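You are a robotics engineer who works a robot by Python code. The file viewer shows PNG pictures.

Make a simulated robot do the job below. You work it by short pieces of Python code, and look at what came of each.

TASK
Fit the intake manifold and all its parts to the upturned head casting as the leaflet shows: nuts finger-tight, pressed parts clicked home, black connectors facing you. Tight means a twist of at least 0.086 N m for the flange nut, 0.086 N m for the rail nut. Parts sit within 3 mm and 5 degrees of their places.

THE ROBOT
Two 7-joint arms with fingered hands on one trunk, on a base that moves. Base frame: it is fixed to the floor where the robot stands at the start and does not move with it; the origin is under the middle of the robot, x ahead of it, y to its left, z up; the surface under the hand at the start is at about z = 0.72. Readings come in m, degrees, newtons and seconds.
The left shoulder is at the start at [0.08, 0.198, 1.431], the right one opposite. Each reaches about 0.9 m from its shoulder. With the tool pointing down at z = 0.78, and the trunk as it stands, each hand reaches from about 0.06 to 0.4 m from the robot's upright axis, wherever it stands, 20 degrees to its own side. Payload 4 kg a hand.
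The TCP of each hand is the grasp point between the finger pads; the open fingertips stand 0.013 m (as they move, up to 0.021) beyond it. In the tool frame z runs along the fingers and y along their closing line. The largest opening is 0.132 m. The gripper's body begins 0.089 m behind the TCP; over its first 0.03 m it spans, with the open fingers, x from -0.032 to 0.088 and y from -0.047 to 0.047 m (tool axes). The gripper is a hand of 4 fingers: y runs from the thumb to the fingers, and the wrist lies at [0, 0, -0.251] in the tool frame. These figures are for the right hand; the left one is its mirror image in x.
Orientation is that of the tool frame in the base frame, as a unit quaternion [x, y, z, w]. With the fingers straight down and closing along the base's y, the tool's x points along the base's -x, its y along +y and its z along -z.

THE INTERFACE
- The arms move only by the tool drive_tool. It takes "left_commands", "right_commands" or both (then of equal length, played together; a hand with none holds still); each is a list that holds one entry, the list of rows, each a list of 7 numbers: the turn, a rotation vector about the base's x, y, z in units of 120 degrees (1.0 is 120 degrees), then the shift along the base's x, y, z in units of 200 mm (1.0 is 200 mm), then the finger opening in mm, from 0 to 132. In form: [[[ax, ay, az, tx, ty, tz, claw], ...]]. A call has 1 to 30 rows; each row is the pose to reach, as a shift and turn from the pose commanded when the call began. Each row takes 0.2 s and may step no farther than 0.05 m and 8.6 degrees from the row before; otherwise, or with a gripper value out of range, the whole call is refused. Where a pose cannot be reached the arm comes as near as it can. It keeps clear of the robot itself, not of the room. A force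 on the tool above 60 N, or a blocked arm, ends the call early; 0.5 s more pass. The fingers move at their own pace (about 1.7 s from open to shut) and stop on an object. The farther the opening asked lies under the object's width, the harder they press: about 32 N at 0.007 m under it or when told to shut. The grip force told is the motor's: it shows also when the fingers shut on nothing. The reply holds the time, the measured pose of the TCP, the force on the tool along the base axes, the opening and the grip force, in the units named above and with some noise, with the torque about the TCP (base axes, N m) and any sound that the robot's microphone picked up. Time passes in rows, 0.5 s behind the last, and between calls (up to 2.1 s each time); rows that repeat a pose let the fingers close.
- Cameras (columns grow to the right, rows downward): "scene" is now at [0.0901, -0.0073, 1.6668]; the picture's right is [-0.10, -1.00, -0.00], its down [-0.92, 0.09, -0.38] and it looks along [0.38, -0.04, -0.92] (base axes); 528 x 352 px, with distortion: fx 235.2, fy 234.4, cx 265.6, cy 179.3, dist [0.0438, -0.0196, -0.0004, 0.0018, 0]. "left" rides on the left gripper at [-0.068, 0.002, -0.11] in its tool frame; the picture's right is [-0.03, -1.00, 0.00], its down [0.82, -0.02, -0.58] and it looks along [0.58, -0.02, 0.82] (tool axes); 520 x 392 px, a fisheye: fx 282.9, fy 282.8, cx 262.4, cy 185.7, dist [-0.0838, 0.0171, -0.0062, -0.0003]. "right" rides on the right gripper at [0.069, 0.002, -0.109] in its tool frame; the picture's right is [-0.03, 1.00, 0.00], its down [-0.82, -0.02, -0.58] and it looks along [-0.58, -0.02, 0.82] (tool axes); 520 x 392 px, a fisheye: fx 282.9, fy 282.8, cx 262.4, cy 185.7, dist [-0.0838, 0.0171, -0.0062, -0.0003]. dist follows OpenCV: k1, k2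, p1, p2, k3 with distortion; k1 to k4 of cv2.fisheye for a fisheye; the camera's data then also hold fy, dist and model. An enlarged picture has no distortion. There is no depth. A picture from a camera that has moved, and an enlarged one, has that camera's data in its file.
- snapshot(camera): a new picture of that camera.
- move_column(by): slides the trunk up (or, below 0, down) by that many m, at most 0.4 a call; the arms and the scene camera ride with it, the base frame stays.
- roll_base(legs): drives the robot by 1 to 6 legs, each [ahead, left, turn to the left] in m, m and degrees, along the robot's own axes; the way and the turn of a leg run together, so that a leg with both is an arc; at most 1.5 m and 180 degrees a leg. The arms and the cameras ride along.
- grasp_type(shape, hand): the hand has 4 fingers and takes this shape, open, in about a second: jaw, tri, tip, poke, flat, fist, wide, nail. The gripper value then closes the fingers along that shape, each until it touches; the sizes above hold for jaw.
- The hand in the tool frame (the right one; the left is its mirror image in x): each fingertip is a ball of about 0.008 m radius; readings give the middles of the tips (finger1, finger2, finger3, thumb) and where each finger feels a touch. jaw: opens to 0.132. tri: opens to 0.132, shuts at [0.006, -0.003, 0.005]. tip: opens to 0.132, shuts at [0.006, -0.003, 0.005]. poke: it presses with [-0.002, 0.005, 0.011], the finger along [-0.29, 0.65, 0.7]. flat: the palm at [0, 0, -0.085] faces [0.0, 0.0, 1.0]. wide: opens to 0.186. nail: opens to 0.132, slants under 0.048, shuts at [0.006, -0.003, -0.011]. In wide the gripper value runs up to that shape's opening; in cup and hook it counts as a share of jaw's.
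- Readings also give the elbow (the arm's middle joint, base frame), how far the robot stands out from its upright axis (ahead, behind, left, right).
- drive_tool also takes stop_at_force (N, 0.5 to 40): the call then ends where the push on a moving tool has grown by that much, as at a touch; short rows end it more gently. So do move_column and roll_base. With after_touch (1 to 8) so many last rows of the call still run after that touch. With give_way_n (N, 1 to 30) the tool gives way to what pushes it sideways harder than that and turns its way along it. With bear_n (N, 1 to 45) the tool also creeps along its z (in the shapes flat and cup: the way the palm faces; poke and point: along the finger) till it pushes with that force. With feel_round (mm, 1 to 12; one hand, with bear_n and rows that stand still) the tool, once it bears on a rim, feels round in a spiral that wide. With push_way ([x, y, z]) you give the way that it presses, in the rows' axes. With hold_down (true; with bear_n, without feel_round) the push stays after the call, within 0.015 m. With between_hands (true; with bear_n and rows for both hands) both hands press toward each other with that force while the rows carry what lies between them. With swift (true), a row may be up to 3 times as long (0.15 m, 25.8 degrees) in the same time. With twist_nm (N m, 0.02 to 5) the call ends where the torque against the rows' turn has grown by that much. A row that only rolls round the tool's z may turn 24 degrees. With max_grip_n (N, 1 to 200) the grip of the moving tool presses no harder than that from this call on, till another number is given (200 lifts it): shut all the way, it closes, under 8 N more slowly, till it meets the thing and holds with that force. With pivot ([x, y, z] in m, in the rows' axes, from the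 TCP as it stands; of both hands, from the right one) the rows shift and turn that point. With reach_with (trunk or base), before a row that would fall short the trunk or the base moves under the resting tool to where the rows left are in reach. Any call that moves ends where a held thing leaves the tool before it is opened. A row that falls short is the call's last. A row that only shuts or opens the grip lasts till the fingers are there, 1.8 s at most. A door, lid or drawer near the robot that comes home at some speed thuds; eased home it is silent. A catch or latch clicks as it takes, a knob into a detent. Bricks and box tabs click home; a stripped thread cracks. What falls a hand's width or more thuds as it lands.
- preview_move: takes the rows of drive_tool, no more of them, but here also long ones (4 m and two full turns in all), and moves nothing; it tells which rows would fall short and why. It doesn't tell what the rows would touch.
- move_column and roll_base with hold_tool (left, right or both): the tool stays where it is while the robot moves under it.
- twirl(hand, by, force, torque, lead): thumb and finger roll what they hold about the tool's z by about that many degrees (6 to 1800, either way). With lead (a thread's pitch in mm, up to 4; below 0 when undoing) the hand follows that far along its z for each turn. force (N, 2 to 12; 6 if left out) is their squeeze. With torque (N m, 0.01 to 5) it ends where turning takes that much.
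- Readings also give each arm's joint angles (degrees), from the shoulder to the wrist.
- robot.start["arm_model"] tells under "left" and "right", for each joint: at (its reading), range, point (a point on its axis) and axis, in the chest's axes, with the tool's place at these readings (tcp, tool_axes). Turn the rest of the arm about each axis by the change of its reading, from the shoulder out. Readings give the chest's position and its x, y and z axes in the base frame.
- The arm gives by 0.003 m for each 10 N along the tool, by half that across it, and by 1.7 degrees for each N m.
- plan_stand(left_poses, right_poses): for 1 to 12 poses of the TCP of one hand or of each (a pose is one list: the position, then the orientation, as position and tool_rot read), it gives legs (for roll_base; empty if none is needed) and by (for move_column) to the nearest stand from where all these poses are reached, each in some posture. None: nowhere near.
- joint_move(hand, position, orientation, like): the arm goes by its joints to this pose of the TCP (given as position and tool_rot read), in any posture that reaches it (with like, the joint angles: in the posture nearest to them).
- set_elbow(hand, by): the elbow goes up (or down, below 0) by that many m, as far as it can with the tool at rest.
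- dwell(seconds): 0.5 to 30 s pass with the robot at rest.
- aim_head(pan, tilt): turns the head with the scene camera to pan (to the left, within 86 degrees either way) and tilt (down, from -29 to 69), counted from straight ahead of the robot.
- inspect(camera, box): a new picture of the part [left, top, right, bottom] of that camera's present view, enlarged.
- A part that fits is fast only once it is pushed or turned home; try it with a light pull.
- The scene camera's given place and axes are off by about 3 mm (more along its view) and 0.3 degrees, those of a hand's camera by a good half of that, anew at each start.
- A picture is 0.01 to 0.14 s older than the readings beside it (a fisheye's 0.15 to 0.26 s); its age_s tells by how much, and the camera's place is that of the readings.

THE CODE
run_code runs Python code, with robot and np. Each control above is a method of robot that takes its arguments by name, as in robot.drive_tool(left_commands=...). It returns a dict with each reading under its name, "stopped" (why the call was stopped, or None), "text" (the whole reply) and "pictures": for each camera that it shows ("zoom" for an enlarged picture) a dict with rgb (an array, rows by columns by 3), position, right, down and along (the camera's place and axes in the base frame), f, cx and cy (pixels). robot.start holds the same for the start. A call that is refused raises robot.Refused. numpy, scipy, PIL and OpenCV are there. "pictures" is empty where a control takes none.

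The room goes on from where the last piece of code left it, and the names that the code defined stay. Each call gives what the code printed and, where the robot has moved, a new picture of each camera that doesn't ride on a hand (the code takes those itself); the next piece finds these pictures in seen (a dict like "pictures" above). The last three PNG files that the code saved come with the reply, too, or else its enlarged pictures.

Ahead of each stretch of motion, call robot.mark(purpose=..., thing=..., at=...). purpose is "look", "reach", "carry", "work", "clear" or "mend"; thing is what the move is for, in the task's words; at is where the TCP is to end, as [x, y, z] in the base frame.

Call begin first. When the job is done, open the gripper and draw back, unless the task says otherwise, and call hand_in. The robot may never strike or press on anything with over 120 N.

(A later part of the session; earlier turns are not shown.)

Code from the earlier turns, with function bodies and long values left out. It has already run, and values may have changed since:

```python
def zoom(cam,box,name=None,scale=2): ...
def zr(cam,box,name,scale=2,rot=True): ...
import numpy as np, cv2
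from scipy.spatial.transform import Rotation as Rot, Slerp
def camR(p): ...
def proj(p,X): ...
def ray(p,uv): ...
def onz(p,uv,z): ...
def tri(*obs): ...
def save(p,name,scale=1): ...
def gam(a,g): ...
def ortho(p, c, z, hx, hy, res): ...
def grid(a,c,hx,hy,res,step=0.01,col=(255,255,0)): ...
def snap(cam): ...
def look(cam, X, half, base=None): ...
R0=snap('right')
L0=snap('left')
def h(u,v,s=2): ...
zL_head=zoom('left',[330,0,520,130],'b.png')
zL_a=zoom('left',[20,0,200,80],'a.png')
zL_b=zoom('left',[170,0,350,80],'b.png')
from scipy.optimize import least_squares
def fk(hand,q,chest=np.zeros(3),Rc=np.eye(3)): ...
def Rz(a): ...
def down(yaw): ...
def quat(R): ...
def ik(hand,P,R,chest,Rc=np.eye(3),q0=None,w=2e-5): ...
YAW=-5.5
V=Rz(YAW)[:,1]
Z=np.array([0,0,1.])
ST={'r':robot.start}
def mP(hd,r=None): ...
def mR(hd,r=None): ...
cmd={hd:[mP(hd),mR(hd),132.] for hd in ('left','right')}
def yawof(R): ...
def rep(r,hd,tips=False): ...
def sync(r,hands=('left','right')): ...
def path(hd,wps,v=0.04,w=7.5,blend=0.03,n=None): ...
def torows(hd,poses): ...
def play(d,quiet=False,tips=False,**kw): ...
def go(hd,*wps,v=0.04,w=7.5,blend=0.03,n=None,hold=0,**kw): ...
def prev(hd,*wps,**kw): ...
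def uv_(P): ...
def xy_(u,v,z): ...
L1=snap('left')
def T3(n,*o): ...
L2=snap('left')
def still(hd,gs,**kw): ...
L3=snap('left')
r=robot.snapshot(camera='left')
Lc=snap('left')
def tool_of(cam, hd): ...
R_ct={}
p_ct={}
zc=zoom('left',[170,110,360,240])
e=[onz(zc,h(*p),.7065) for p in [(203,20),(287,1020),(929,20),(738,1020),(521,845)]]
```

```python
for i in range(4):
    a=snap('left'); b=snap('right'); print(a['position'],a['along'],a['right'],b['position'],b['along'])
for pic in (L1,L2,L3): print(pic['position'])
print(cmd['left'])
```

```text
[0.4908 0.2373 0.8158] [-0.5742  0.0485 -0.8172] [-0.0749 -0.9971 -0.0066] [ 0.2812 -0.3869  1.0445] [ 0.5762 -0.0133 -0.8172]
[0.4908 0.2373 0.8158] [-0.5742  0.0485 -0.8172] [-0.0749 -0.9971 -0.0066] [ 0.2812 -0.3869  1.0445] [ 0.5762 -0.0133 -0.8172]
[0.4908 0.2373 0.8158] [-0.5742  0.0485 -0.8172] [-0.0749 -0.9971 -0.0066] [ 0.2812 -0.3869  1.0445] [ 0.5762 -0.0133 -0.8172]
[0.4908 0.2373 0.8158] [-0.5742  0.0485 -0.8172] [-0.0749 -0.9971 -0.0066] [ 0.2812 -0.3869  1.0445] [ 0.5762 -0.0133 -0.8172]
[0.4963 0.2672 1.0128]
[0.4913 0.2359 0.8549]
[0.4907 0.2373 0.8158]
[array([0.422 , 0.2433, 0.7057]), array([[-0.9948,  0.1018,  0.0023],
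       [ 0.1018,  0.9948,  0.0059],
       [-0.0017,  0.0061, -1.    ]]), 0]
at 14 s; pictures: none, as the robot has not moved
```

```python
lib4=r'''
CAL={'left':[],'right':[]}
NOM={'left':np.array([-0.068,0.002,-0.11]),'right':np.array([0.069,0.002,-0.109])}
def addcal(hd,P,R,pic):
    CAL[hd].append((np.array(P),R,np.array(pic['position']),camR(pic)))
    R_ct[hd]=Rot.from_matrix(np.array([R.T@C for P,R,c,C in CAL[hd]])).mean().as_matrix()
    ps=np.array([(C@R_ct[hd].T).T@(c-P) for P,R,c,C in CAL[hd]])
    p_ct[hd]=(ps.sum(0)+NOM[hd]*8)/(len(ps)+8)
def now(hd): return tool_of(snap(hd),hd)
def sync(r,hands=('left','right')):
    ST['r']=r
    for hd in hands: cmd[hd][0],cmd[hd][1]=now(hd)
def rep(r,hd,tips=False):
    pic=snap(hd); addcal(hd,mP(hd,r),mR(hd,r),pic); P,R=tool_of(pic,hd)
    print(hd[0].upper(),'t%.1f'%r['clock'],P,'uv',uv_(P)[:2],'yaw %.1f tilt'%yawof(R),np.round(np.degrees(R[:2,2]),1),'F',r[hd+'_force'],'M',r[hd+'_moment'],'op',r[hd+'_opening'],'gf',r[hd+'_gripper_force'])
    if tips: print('   tips',r[hd+'_fingertips'])
    known=('clock','left_','right_','trunk travel','robot x','stands out','chest ','head pan','left joints allow','right joints allow')
    ex=[l for l in r['text'].split('\n') if l.strip() and (not l.startswith(known) or (l.startswith(hd+'_') and not any(l.startswith(hd+'_'+k+':') for k in ('position','tool_rot','force','moment','opening','gripper_force','shape','fingertips','joint angles','elbow'))))]
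    if ex: print('   |',' | '.join(ex))
    if r['stopped'] and r['stopped'] not in r['text']: print('   STOP',r['stopped'])
def rel(hd,d,R=None,g=None): return (cmd[hd][0]+np.array(d,float),R,g)
'''
open('lib4.py','w').write(lib4); exec(lib4)
for hd,pic in (('left',L0),('right',R0)): addcal(hd,mP(hd,robot.start),mR(hd,robot.start),pic)
addcal('left',mP('left'),mR('left'),L3); addcal('right',mP('right'),mR('right'),snap('right'))
sync(ST['r'])
r=go('left',rel('left',-V*0.001+Z*0.001,None,51),n=1,hold=1,tips=True)
```

```text
L t14.4 [0.4222 0.2409 0.7075] uv [0.3972 0.2802] yaw -5.8 tilt [0.1 0.4] F [0.3, -0.3, -0.2] M [0.0, 0.02, 0.03] op 0.0505 gf 0.0
   tips [[-0.0176, 0.033, -0.0094], [0.0179, 0.0331, -0.0094], [0.0176, -0.0327, -0.009], [-0.0184, -0.0332, -0.0087]]
at 14 s; pictures: scene
```

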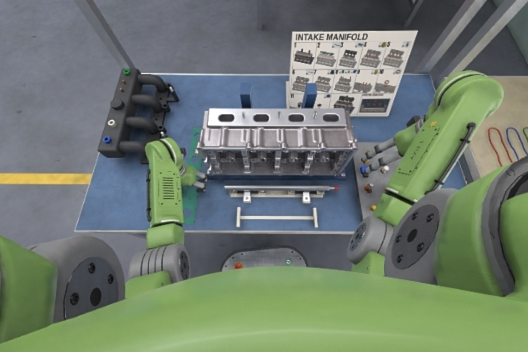

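```python
zc=zoom('left',[170,110,360,240],'a.png')
zoom('left',[185,180,245,240],'b.png'); zoom('left',[290,180,350,240],'c.png')
```

```text
at 14 s; pictures: a.png, b.png, c.png
```

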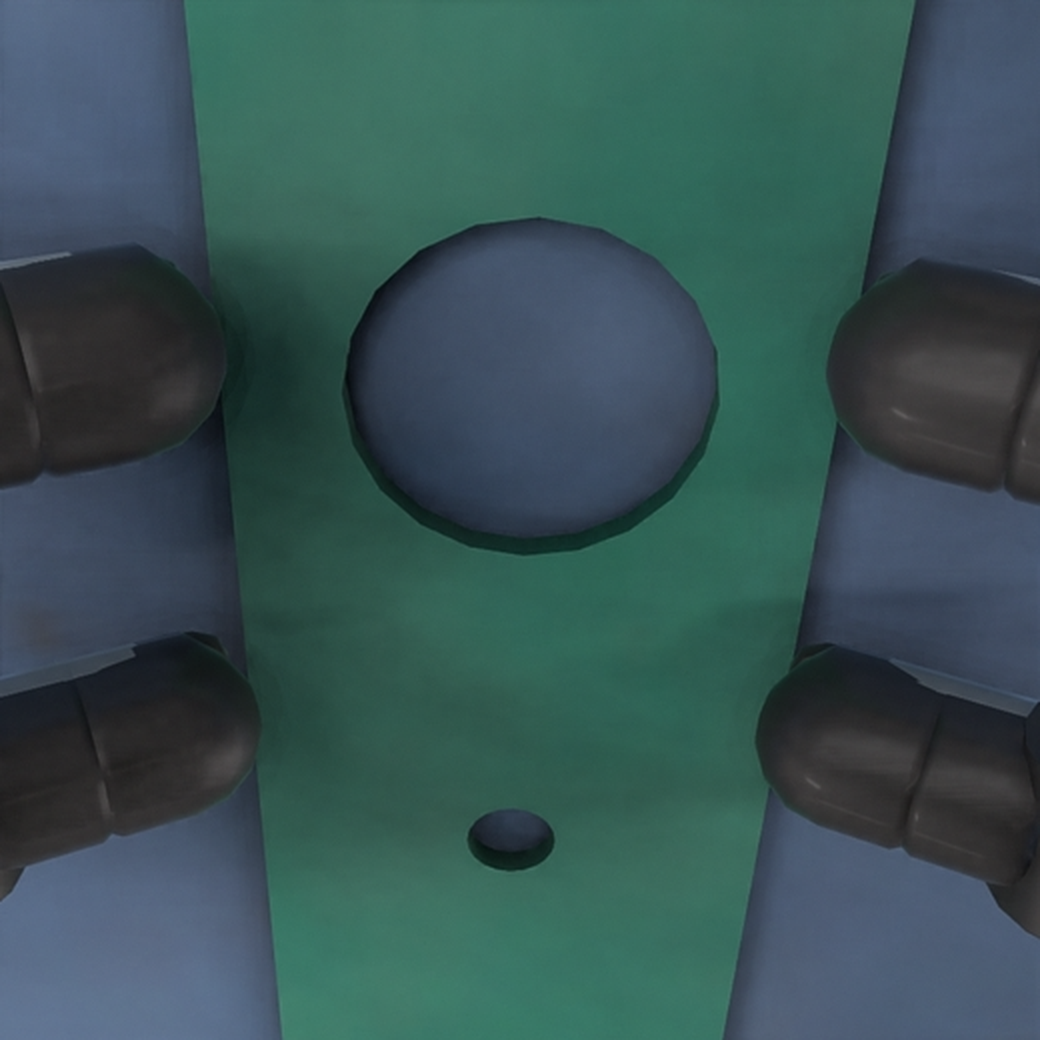

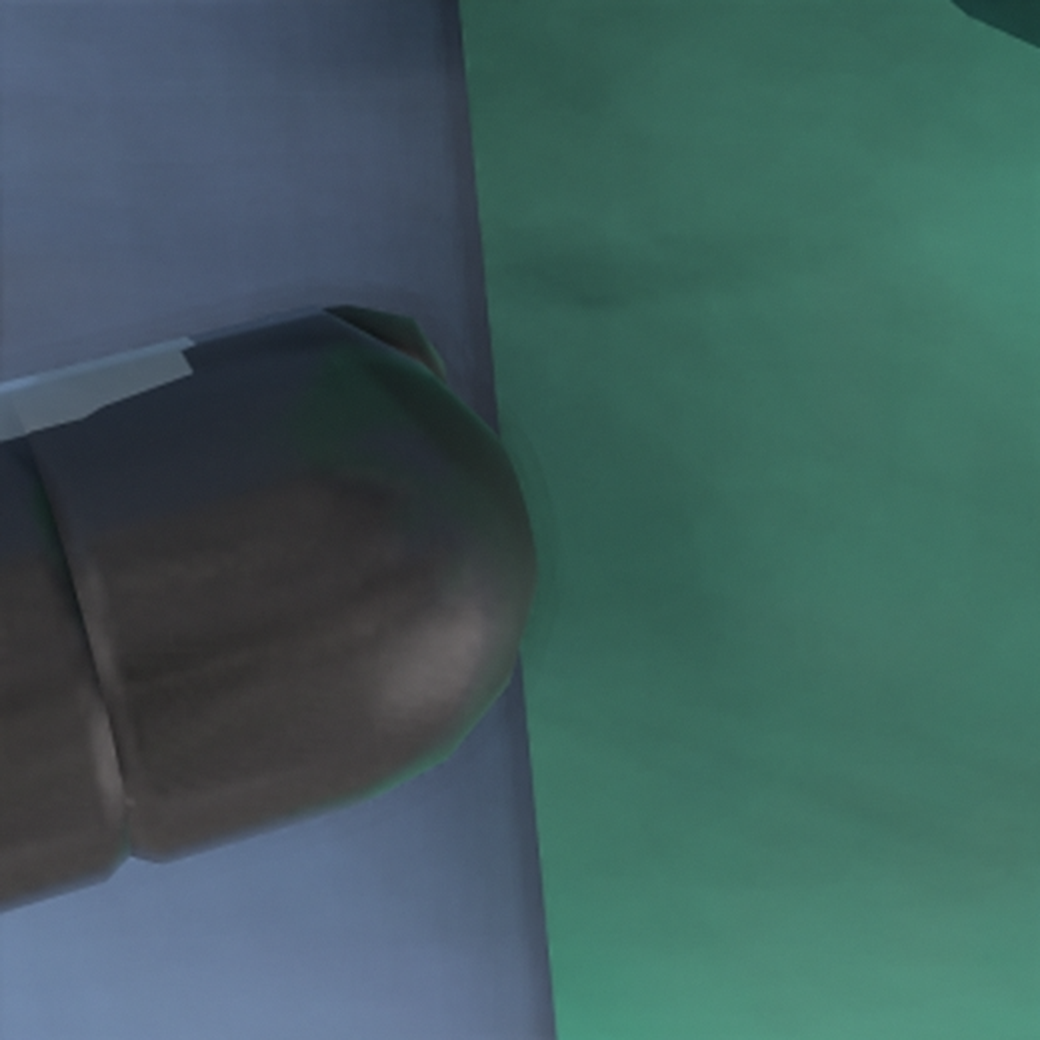

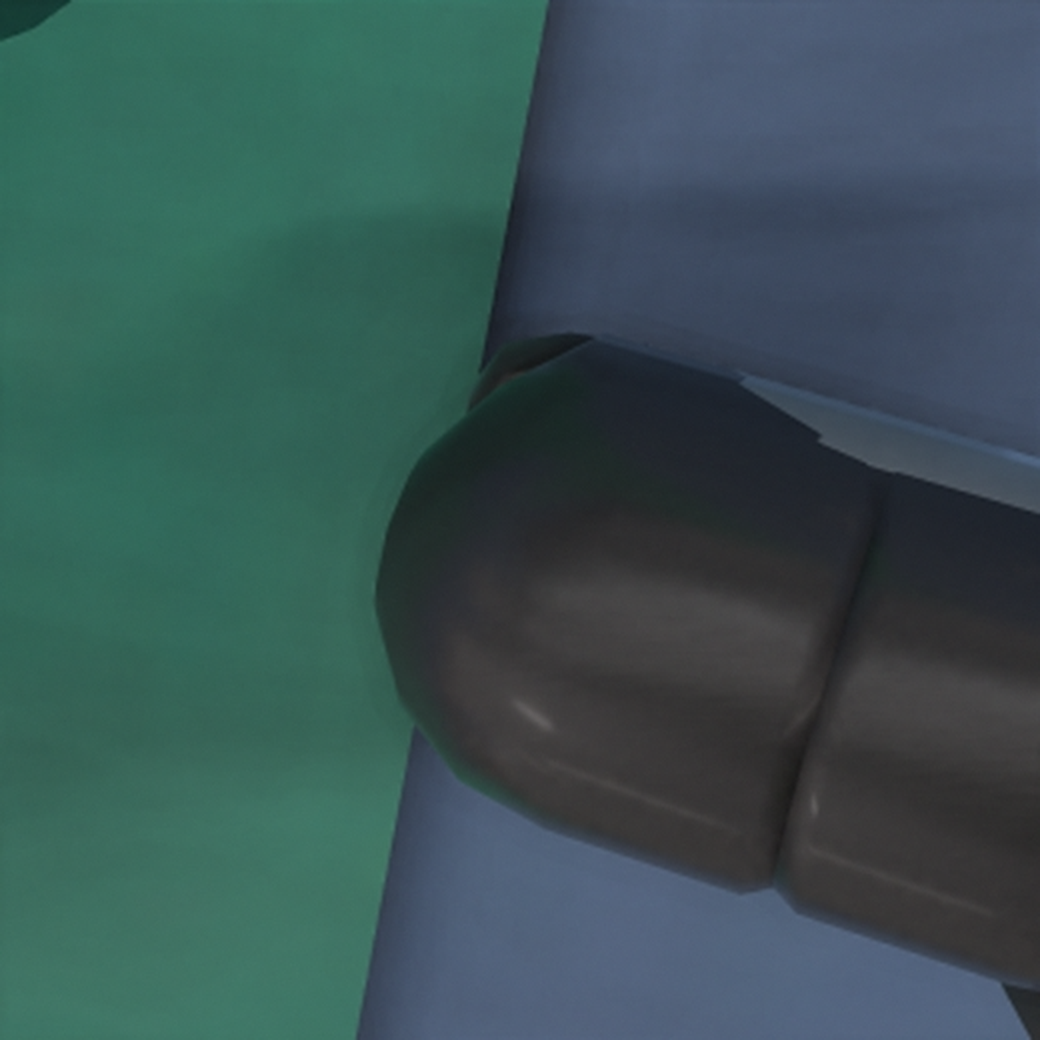

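```python
r=go('left',rel('left',-V*0.0007,None,53.6),n=1,quiet=True)
r=go('left',rel('left',-Z*0.008),v=0.002,stop_at_force=3,tips=True)
zc=zoom('left',[170,110,360,240],'a.png')
P,R,_=cmd['left']
r=play({'left':[(P-Z*0.0012,R,53.6),(P-Z*0.002,R,50),(P-Z*0.003,R,46),(P-Z*0.0035,R,40),(P-Z*0.0035,R,40),(P-Z*0.0035,R,40)]},max_grip_n=10,tips=True)
zc=zoom('left',[170,110,360,240],'b.png')
```

```text
L t16.8 [0.4229 0.2402 0.7011] uv [0.3979 0.2796] yaw -5.8 tilt [0.1 0.3] F [-0.2, 0.4, 1.2] M [-0.05, 0.04, 0.02] op 0.0532 gf 0.0
   tips [[-0.0178, 0.0362, -0.0068], [0.0186, 0.0354, -0.0069], [0.0181, -0.0349, -0.0069], [-0.0176, -0.0339, -0.0066]]
   | left_touch: [-, -, [0.019, -0.0313, 0.0022], [-0.0178, -0.032, 0.0027]] | stopped in row 6 (left hand): the force on the tool changed by as much as was asked; the commanded pose now lies on the row's line, as far along as the tool got
L t18.3 [0.4222 0.2412 0.7018] uv [0.3972 0.2806] yaw -5.8 tilt [0.2 0.4] F [1.0, -0.5, 5.2] M [0.02, 0.02, 0.01] op 0.0505 gf 9.5
   tips [[-0.0171, 0.03, -0.0091], [0.0182, 0.0294, -0.0095], [0.0176, -0.0301, -0.0084], [-0.0184, -0.0319, -0.0081]]
   | left_mean force: [1.01, -0.33, 5.64] | left_touch: [[-0.0155, 0.0273, -0.0012], [0.0202, 0.0265, -0.0013], [0.0165, -0.0267, -0.0012], [-0.0203, -0.0271, -0.0006]]
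at 18 s; pictures: scene, a.png, b.png
```

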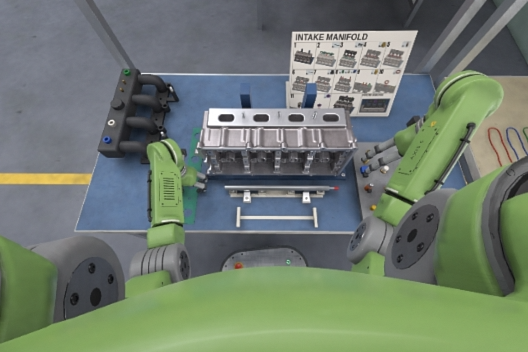

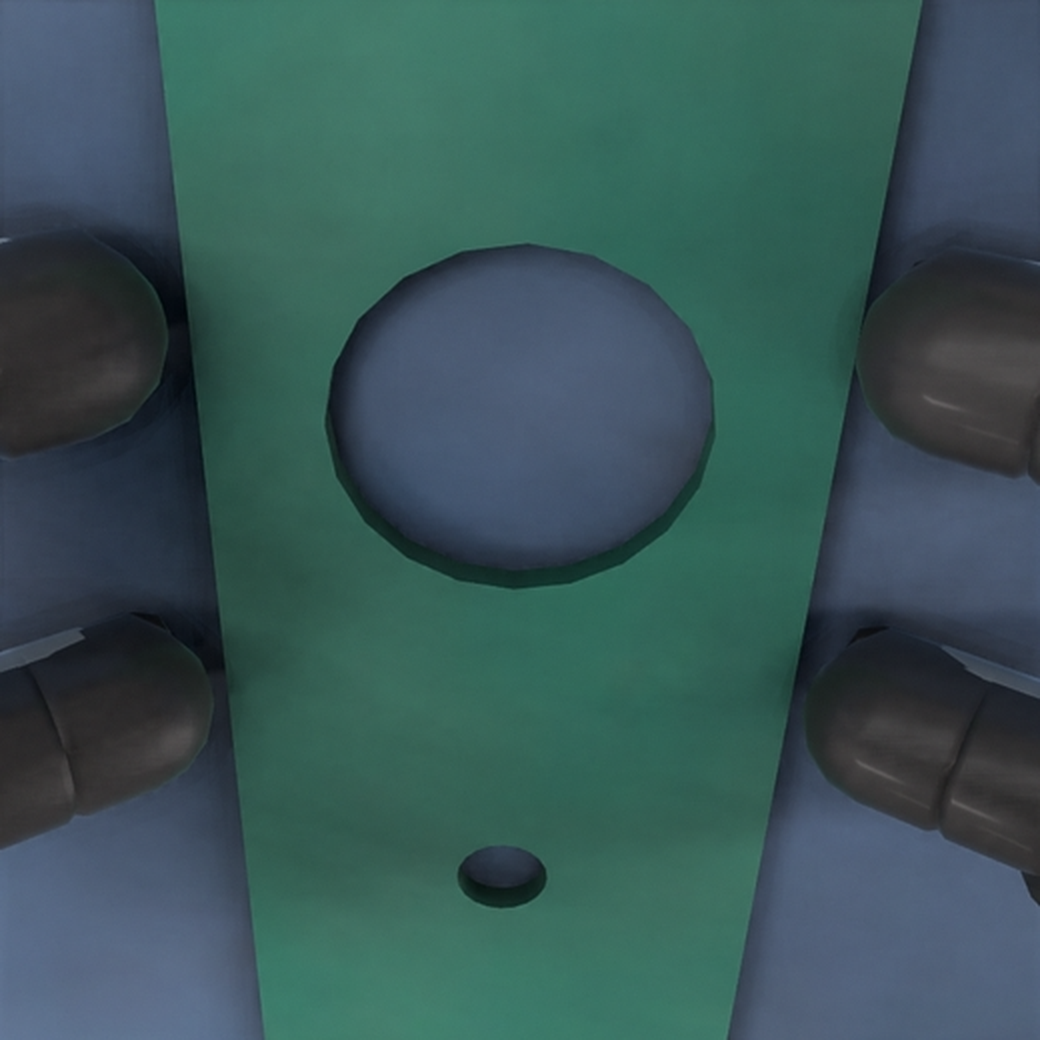

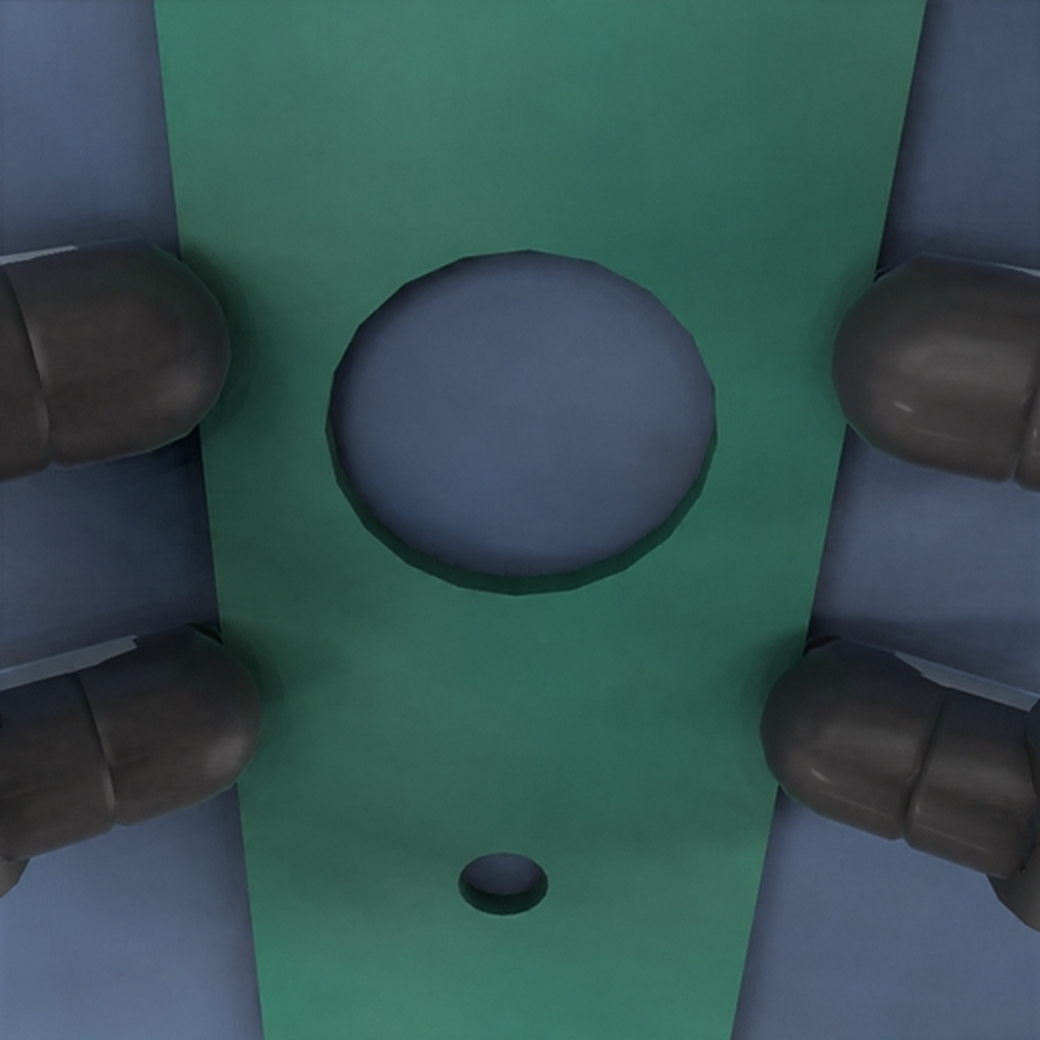

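```python
robot.mark(purpose='carry',thing='gasket',at=[0.53,-0.15,0.935])
P,R,_=cmd['left']
r=play({'left':[(P+Z*d,R,40) for d in (.005,.011,.018,.025)]},tips=True)
save(snap('left'),'a.png',2); zoom('scene',[160,115,250,230],'b.png')
for P,R,c,C in CAL['left']: print(R.T@(c-P), np.degrees(Rot.from_matrix(R.T@C@R_ct['left'].T).as_rotvec()))
```

```text
L t19.6 [0.4218 0.2405 0.7228] uv [0.3968 0.2798] yaw -5.8 tilt [0.1 0.3] F [0.6, -0.9, -1.1] M [0.02, 0.05, 0.0] op 0.0505 gf 9.8
   tips [[-0.0171, 0.03, -0.0091], [0.0182, 0.0294, -0.0095], [0.0176, -0.0301, -0.0084], [-0.0184, -0.0319, -0.0081]]
   | left_touch: [[-0.0165, 0.0265, -0.0007], [0.0213, 0.0268, -0.0014], [0.0169, -0.0274, -0.0008], [-0.0202, -0.0273, -0.0014]]
[-0.0674  0.0038 -0.1113] [ 0.0732 -0.0163  0.0735]
[-0.0691  0.0017 -0.11  ] [-0.0562  0.0405 -0.0729]
[-0.0684  0.002  -0.11  ] [-0.1342  0.0206 -0.059 ]
[-0.0688  0.0029 -0.1088] [-0.0906 -0.0548 -0.0668]
[-0.0678  0.0048 -0.1101] [0.0548 0.0064 0.1032]
[-0.0689  0.0034 -0.1104] [0.1531 0.0036 0.0219]
at 20 s; pictures: scene, a.png, b.png
```

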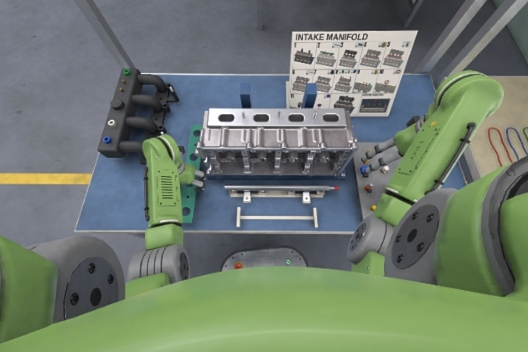

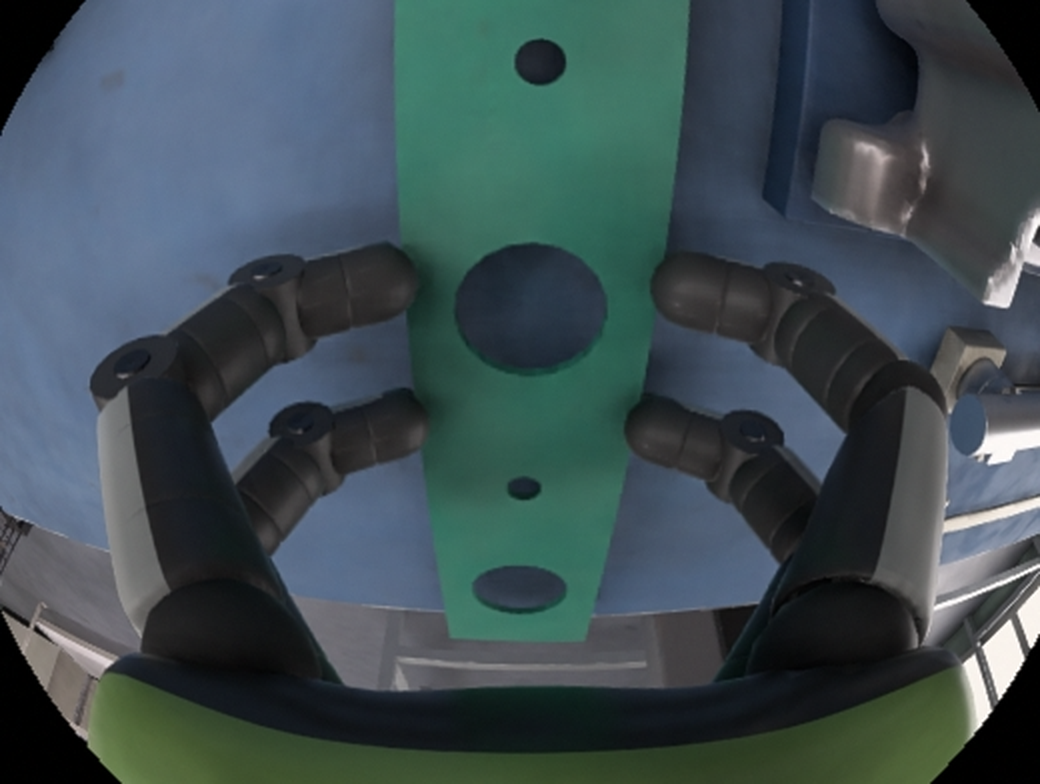

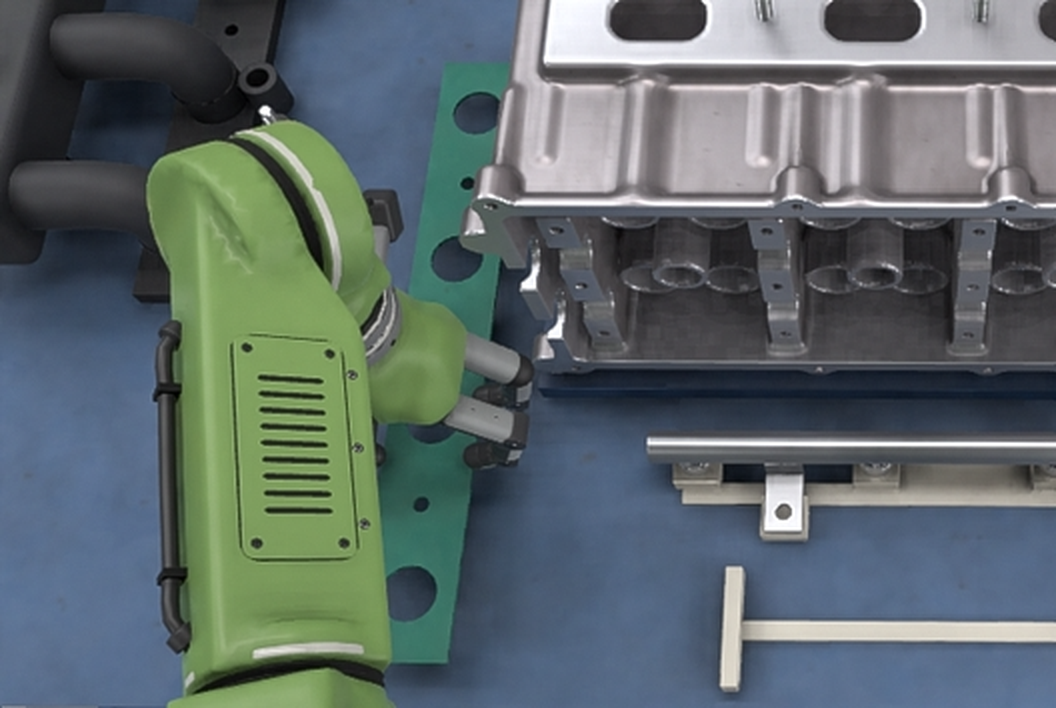

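```python
zg1=zoom('left',[200,0,340,120],'a.png')
zS2=zoom('scene',[225,78,335,135],'b.png')
zg2=zoom('left',[200,200,320,330],'c.png')
```

```text
at 20 s; pictures: a.png, b.png, c.png
```

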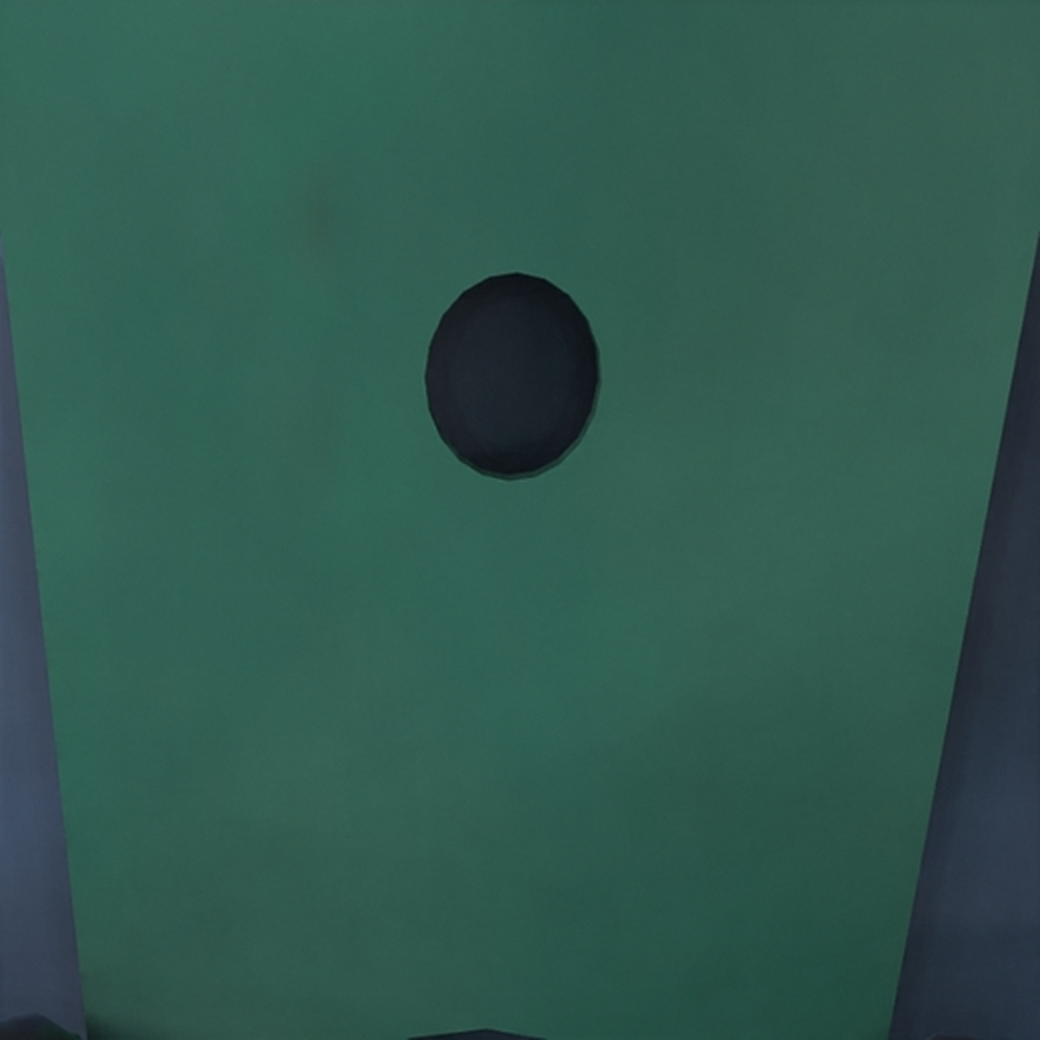

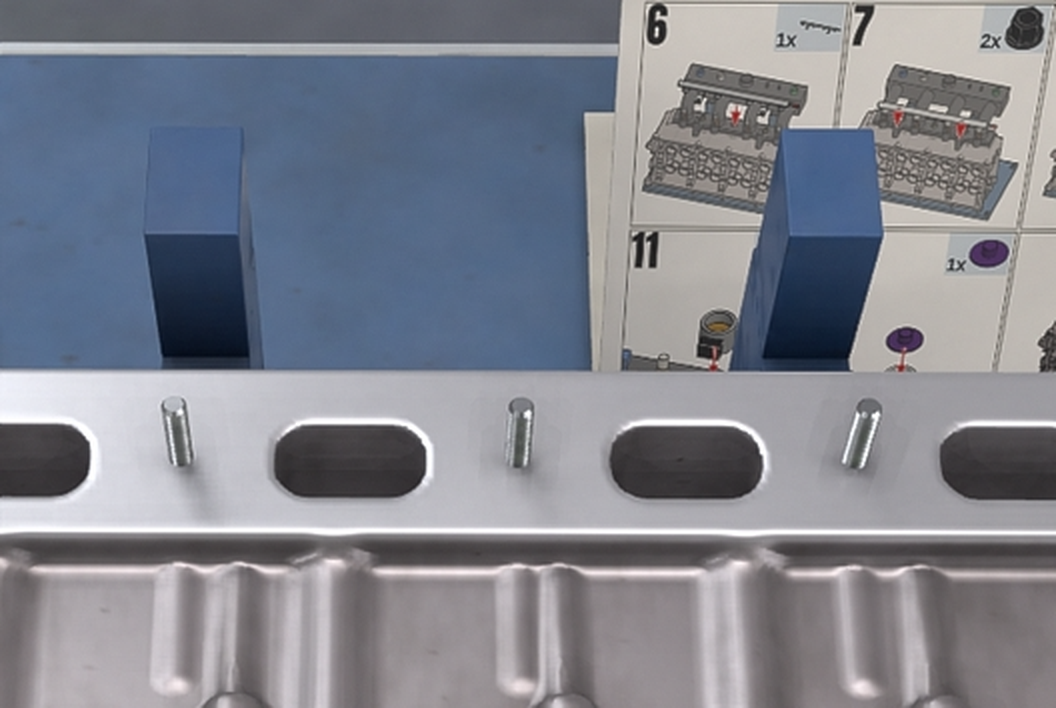

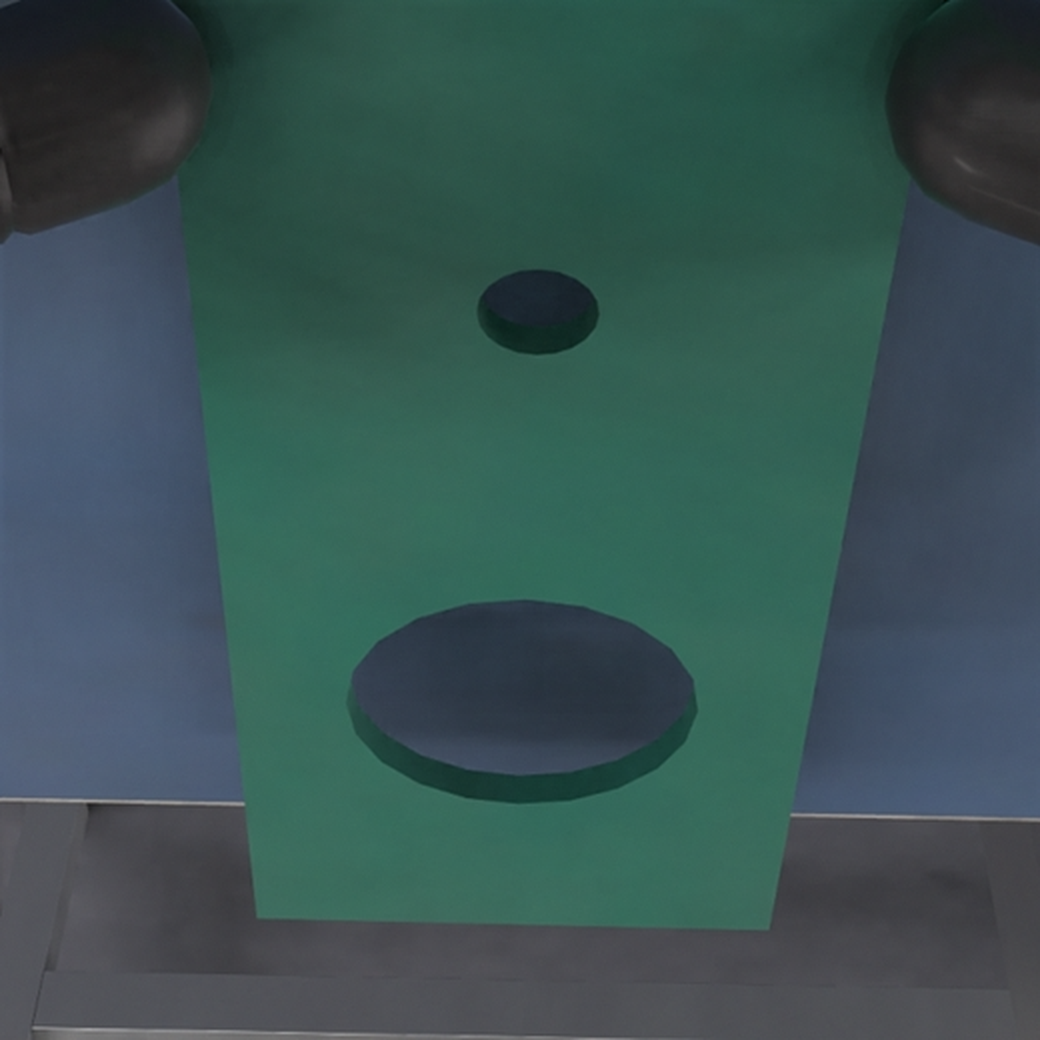

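```python
def intool(pic,hd):
    P,R=tool_of(pic,hd); q=dict(pic); q['position']=R.T@(np.asarray(pic['position'])-P)
    for k in ('right','down','along'): q[k]=R.T@np.asarray(pic[k])
    return q
a,b=intool(zg1,'left'),intool(zg2,'left')
def fitg(a,b):
    def res(x):
        t=x[:3]; R=Rot.from_rotvec(x[3:6]).as_matrix(); out=[]
        def pl(p,uv):
            o,d=ray(p,h(*uv)); o=R.T@(o-t); d=R.T@d; return (o-d*o[2]/d[2])[:2]
        out+=list(pl(a,(513,376))); out+=list(pl(b,(538,311))-[x[6],0])
        for p,uv,s in [(a,(1,235),1),(a,(80,970),1),(b,(179,180),1),(b,(257,917),1),(a,(1039,232),-1),(a,(892,1030),-1),(b,(910,190),-1),(b,(770,929),-1)]: out.append(pl(p,uv)[1]-s*.027)
        out.append(pl(b,(257,917))[0]-x[7]); out.append(pl(b,(770,929))[0]-x[7]); out+=list(pl(b,(522,701))-[1.5*x[6],0]); out.append(x[3]*0.02)
        return np.array(out)*1000
    s=least_squares(res,[-.06,0,0,0,0,0,.107,.19]); print(s.x[:3],np.degrees(s.x[3:6]),s.x[6:],np.round(s.fun,2)); return s.x
gx=fitg(a,b)
T3('post R near-left',(zS2,h(791,236)),(zL_head,h(716,36)))
T3('post R near-right',(zS2,h(881,237)),(zL_head,h(884,86)))
sL=T3('stud L',(zS2,h(174,405)),(zL_a,h(692,602)))
sM=T3('stud M',(zS2,h(521,406)),(zL_b,h(791,228)))
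sR=T3('stud R',(zS2,h(869,407)),(zL_head,h(499,766)))
print(np.linalg.norm(sL-sR)/2)
T3('stud L base',(zS2,h(181,460)),(zL_a,h(781,636)))
for p in [(150,127),(243,128),(146,233),(238,234),(781,130),(873,130)]: print(uv_(onz(zS2,h(*p),0.99)))
```

```text
[-0.0626 -0.0006 -0.0057] [ 0.5073 -0.1222  0.1366] [0.107 0.201] [-0.14  0.04  0.41  0.03 -0.14 -0.09 -0.06  0.2   0.24 -0.02 -0.09 -0.19 -0.02  0.02 -0.27  0.07  0.18]
post R near-left [ 0.6148 -0.1897  0.9351] uv [ 0.6302 -0.1299  0.9351] [0.42, 0.42]
post R near-right [ 0.6123 -0.2198  0.9341] uv [ 0.6305 -0.1601  0.9341] [0.46, 0.46]
stud L [0.5466 0.0179 0.9587] uv [0.5423 0.0702 0.9587] [0.26, 0.26]
stud M [ 0.5358 -0.0889  0.9593] uv [ 0.5419 -0.0372  0.9593] [0.33, 0.33]
stud R [ 0.5259 -0.1958  0.9583] uv [ 0.5422 -0.1445  0.9583] [0.05, 0.05]
0.10735941688837385
stud L base [0.5466 0.018  0.9314] uv [0.5423 0.0703 0.9314] [0.32, 0.32]
[0.6236 0.0781 0.99  ]
[0.6232 0.0493 0.99  ]
[0.5817 0.0776 0.99  ]
[0.5814 0.0497 0.99  ]
[ 0.6225 -0.1175  0.99  ]
[ 0.6225 -0.146   0.99  ]
at 20 s; pictures: none, as the robot has not moved
```

```python
Rp=down(YAW+90+0.137)
hm=np.array([-0.0626,-0.0006,-0.0057])
sM=xy_(0.5422,-0.0372,0.9587)
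Ph=sM+Z*0.012-Rp@hm
print(Ph,(Rp@Rot.from_rotvec(gx[3:6]).as_matrix())[:,0],V)
w=[(xy_(0.397,0.295,0.80),None),(xy_(0.40,0.295,0.90),down(0)),(xy_(0.43,0.25,1.0),down(30)),(xy_(0.52,0.0,1.01),Rp),(Ph+Z*0.025,Rp),(Ph,Rp)]
prev('left',*w,v=0.035,w=6)
robot.mark(purpose='carry',thing='gasket',at=[Ph[0],Ph[1],0.932])
r=go('left',*w,v=0.035,w=6,tips=True); print(r['left_joint angles'],r['left_elbow'])
```

```text
[ 0.5297 -0.1513  0.965 ] [-0.0958 -0.9954 -0.0021] [0.0958 0.9954 0.    ]
left hand would fall short: row 10, 11, 12, 13, 14, 15, 16 (row 10: joint 3, 6 at its end (1 is at the shoulder); short by 0.016 m and 4.0 degrees; another posture of the arm reaches the last pose; with reach_with the robot looks for a place from which the rows are in reach)
left fingertips at the last pose, as now bent (base frame): [[0.501, -0.131, 0.975], [0.497, -0.167, 0.975], [0.558, -0.173, 0.975], [0.562, -0.137, 0.974]]
L t22.0 [0.4432 0.2233 0.9685] uv [0.4198 0.2647] yaw 20.5 tilt [-0.2  0.1] F [0.3, 0.4, -0.1] M [-0.03, 0.03, -0.01] op 0.0504 gf 10.0
   tips [[-0.0171, 0.03, -0.0091], [0.0182, 0.0294, -0.0095], [0.0176, -0.0295, -0.0093], [-0.0172, -0.0314, -0.0077]]
   | left_touch: [[-0.019, 0.0276, -0.0005], [0.0188, 0.0269, -0.001], [0.0189, -0.0264, -0.0008], [-0.0181, -0.027, -0.0014]] | left hand out of reach, approached as far as the arm can: row 10 (row 10: joint 3, 6 at its end (1 is at the shoulder); short by 0.016 m and 4.0 degrees)
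[4.0, -32.9, 96.4, 54.3, 107.0, 162.7, -146.6] [0.1573, 0.2017, 1.1071]
at 22 s; pictures: scene
```

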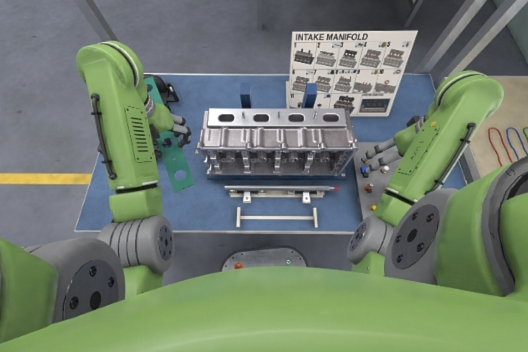

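```python
zg1=zoom('left',[200,0,340,120],'a.png')
zS2=zoom('scene',[200,90,360,160],'b.png')
zg2=zoom('left',[200,200,320,330],'c.png')
```

```text
at 22 s; pictures: a.png, b.png, c.png
```

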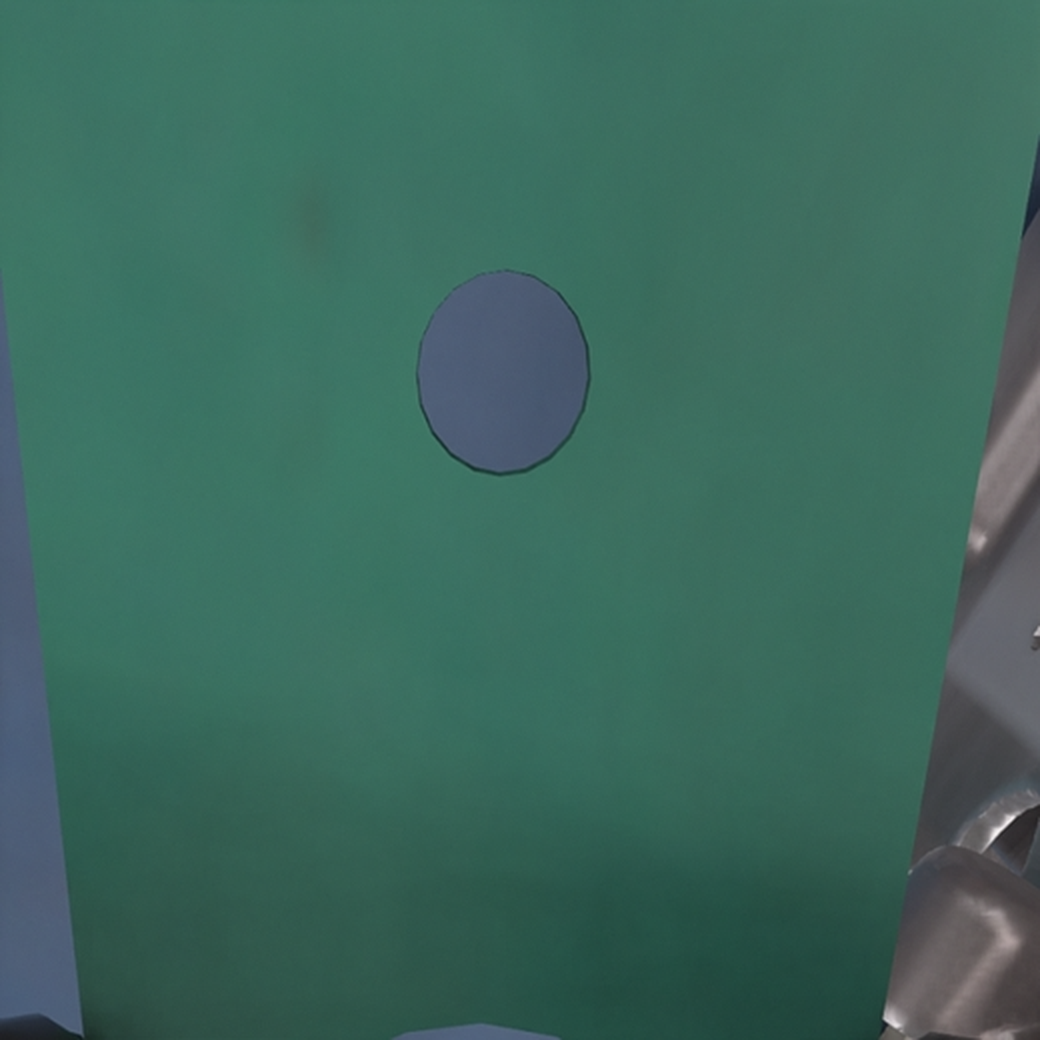

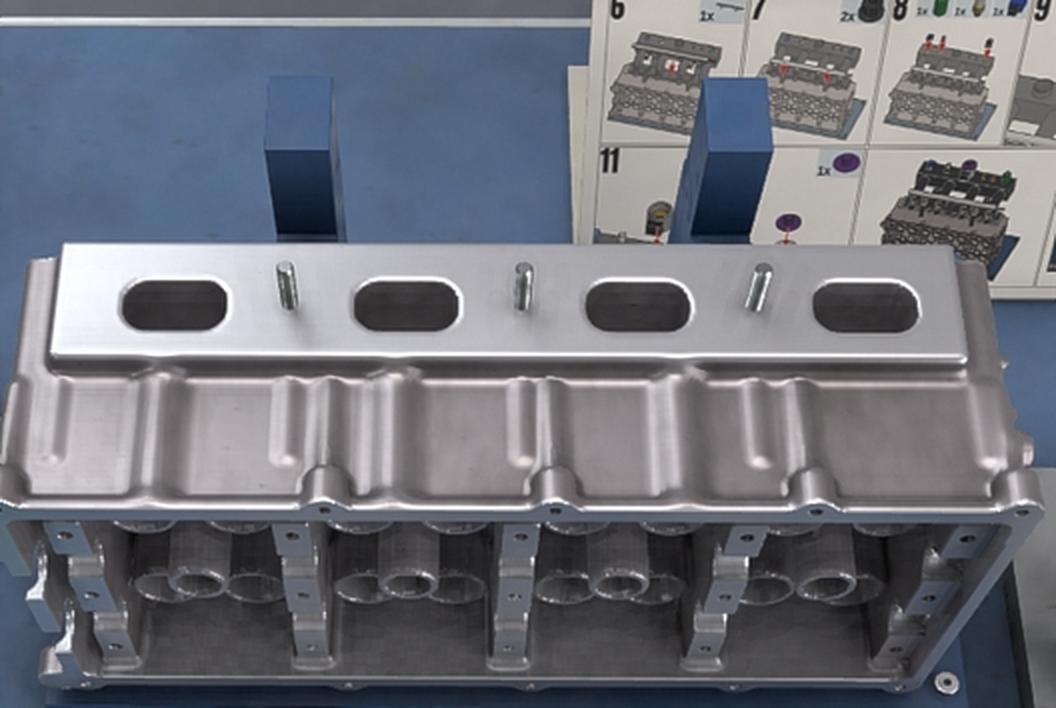

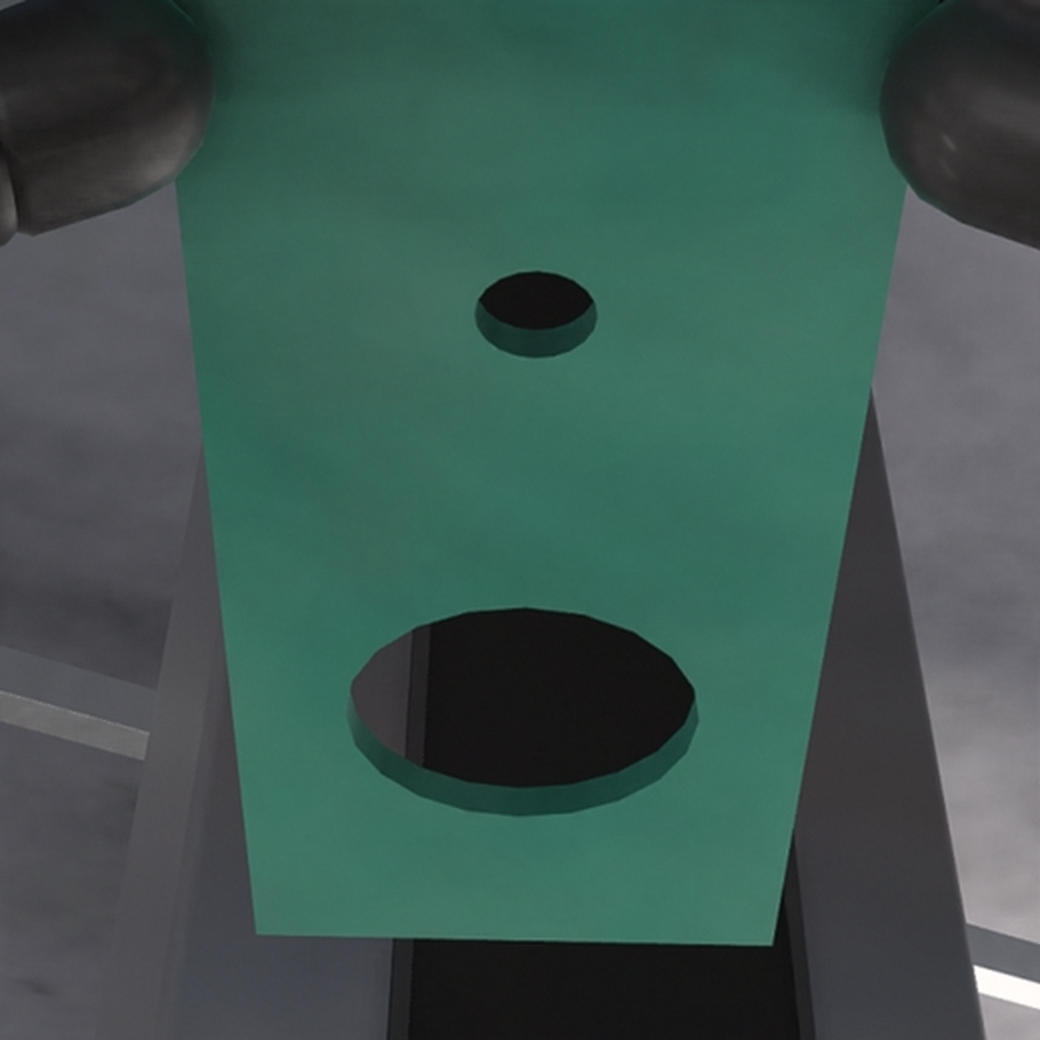

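```python
lib5=r'''
class Short(Exception): pass
def check(d):
    n=max(len(p) for p in d.values()); d={hd:p+[p[-1]]*(n-len(p)) for hd,p in d.items()}
    if n>30: d={hd:[p[int(round(i))] for i in np.linspace(0,n-1,30)] for hd,p in d.items()}
    t=robot.preview_move(**{hd+'_commands':[torows(hd,p)] for hd,p in d.items()})['text']
    if 'every row is in reach' not in t: raise Short(t)
def play(d,quiet=False,tips=False,chk=True,**kw):
    n=max(len(p) for p in d.values())
    d={hd:p+[p[-1]]*(n-len(p)) for hd,p in d.items()}
    if chk and not kw.get('reach_with'): check(d)
    for i in range(0,n,30):
        part={hd:p[i:i+30] for hd,p in d.items()}
        r=robot.drive_tool(**{hd+'_commands':[torows(hd,p)] for hd,p in part.items()},**kw); ST['r']=r
        bad=bool(r['stopped']) or 'out of reach' in r['text']
        for hd,p in part.items():
            cmd[hd]=[p[-1][0].copy(),p[-1][1].copy(),p[-1][2]]
            if bad or kw.get('bear_n') or kw.get('give_way_n'): sync(r,[hd])
        if bad: break
    if not quiet or 'out of reach' in r['text']:
        for hd in d: rep(r,hd,tips)
    if 'out of reach' in r['text']: raise Short('fell short')
    return r
def free(hd):
    # in free air: take the measured pose as the one that stands
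    sync(ST['r'],[hd])
'''
open('lib5.py','w').write(lib5); exec(lib5)
print(ST['r']['stopped'])
free('left')
w=[(xy_(0.50,0.25,0.985),down(40)),(xy_(0.545,0.08,1.0),down(75)),(Ph+Z*0.03,Rp),(Ph+Z*0.002,Rp)]
r=go('left',*w,v=0.035,w=6,tips=True); print(r['left_joint angles'],r['left_elbow'],Ph)
zg1=zoom('left',[200,0,340,120],'a.png')
zS2=zoom('scene',[200,90,360,160],'b.png')
zg2=zoom('left',[200,200,320,330],'c.png')
```

```text
None
L t25.0 [ 0.5483 -0.0188  0.9973] uv [0.5476 0.0338] yaw 77.7 tilt [0.2 0.5] F [-0.6, 0.0, -1.0] M [0.01, 0.04, 0.02] op 0.0406 gf 0.1
   tips [[-0.0177, 0.0273, -0.0111], [0.0181, 0.0308, -0.0098], [0.0174, -0.0298, -0.01], [-0.0185, -0.0276, -0.0108]]
   | left_touch: [-, [0.0216, 0.0273, -0.0016], [0.02, -0.0267, -0.0014], -] | stopped in row 13 (left hand): the held thing left the tool; the commanded pose is now the measured one
[-25.3, 18.3, 61.2, 37.4, 109.2, 159.5, -57.4] [0.2832, 0.1021, 1.1451] [ 0.5297 -0.1513  0.965 ]
at 25 s; pictures: scene, a.png, b.png, c.png
```

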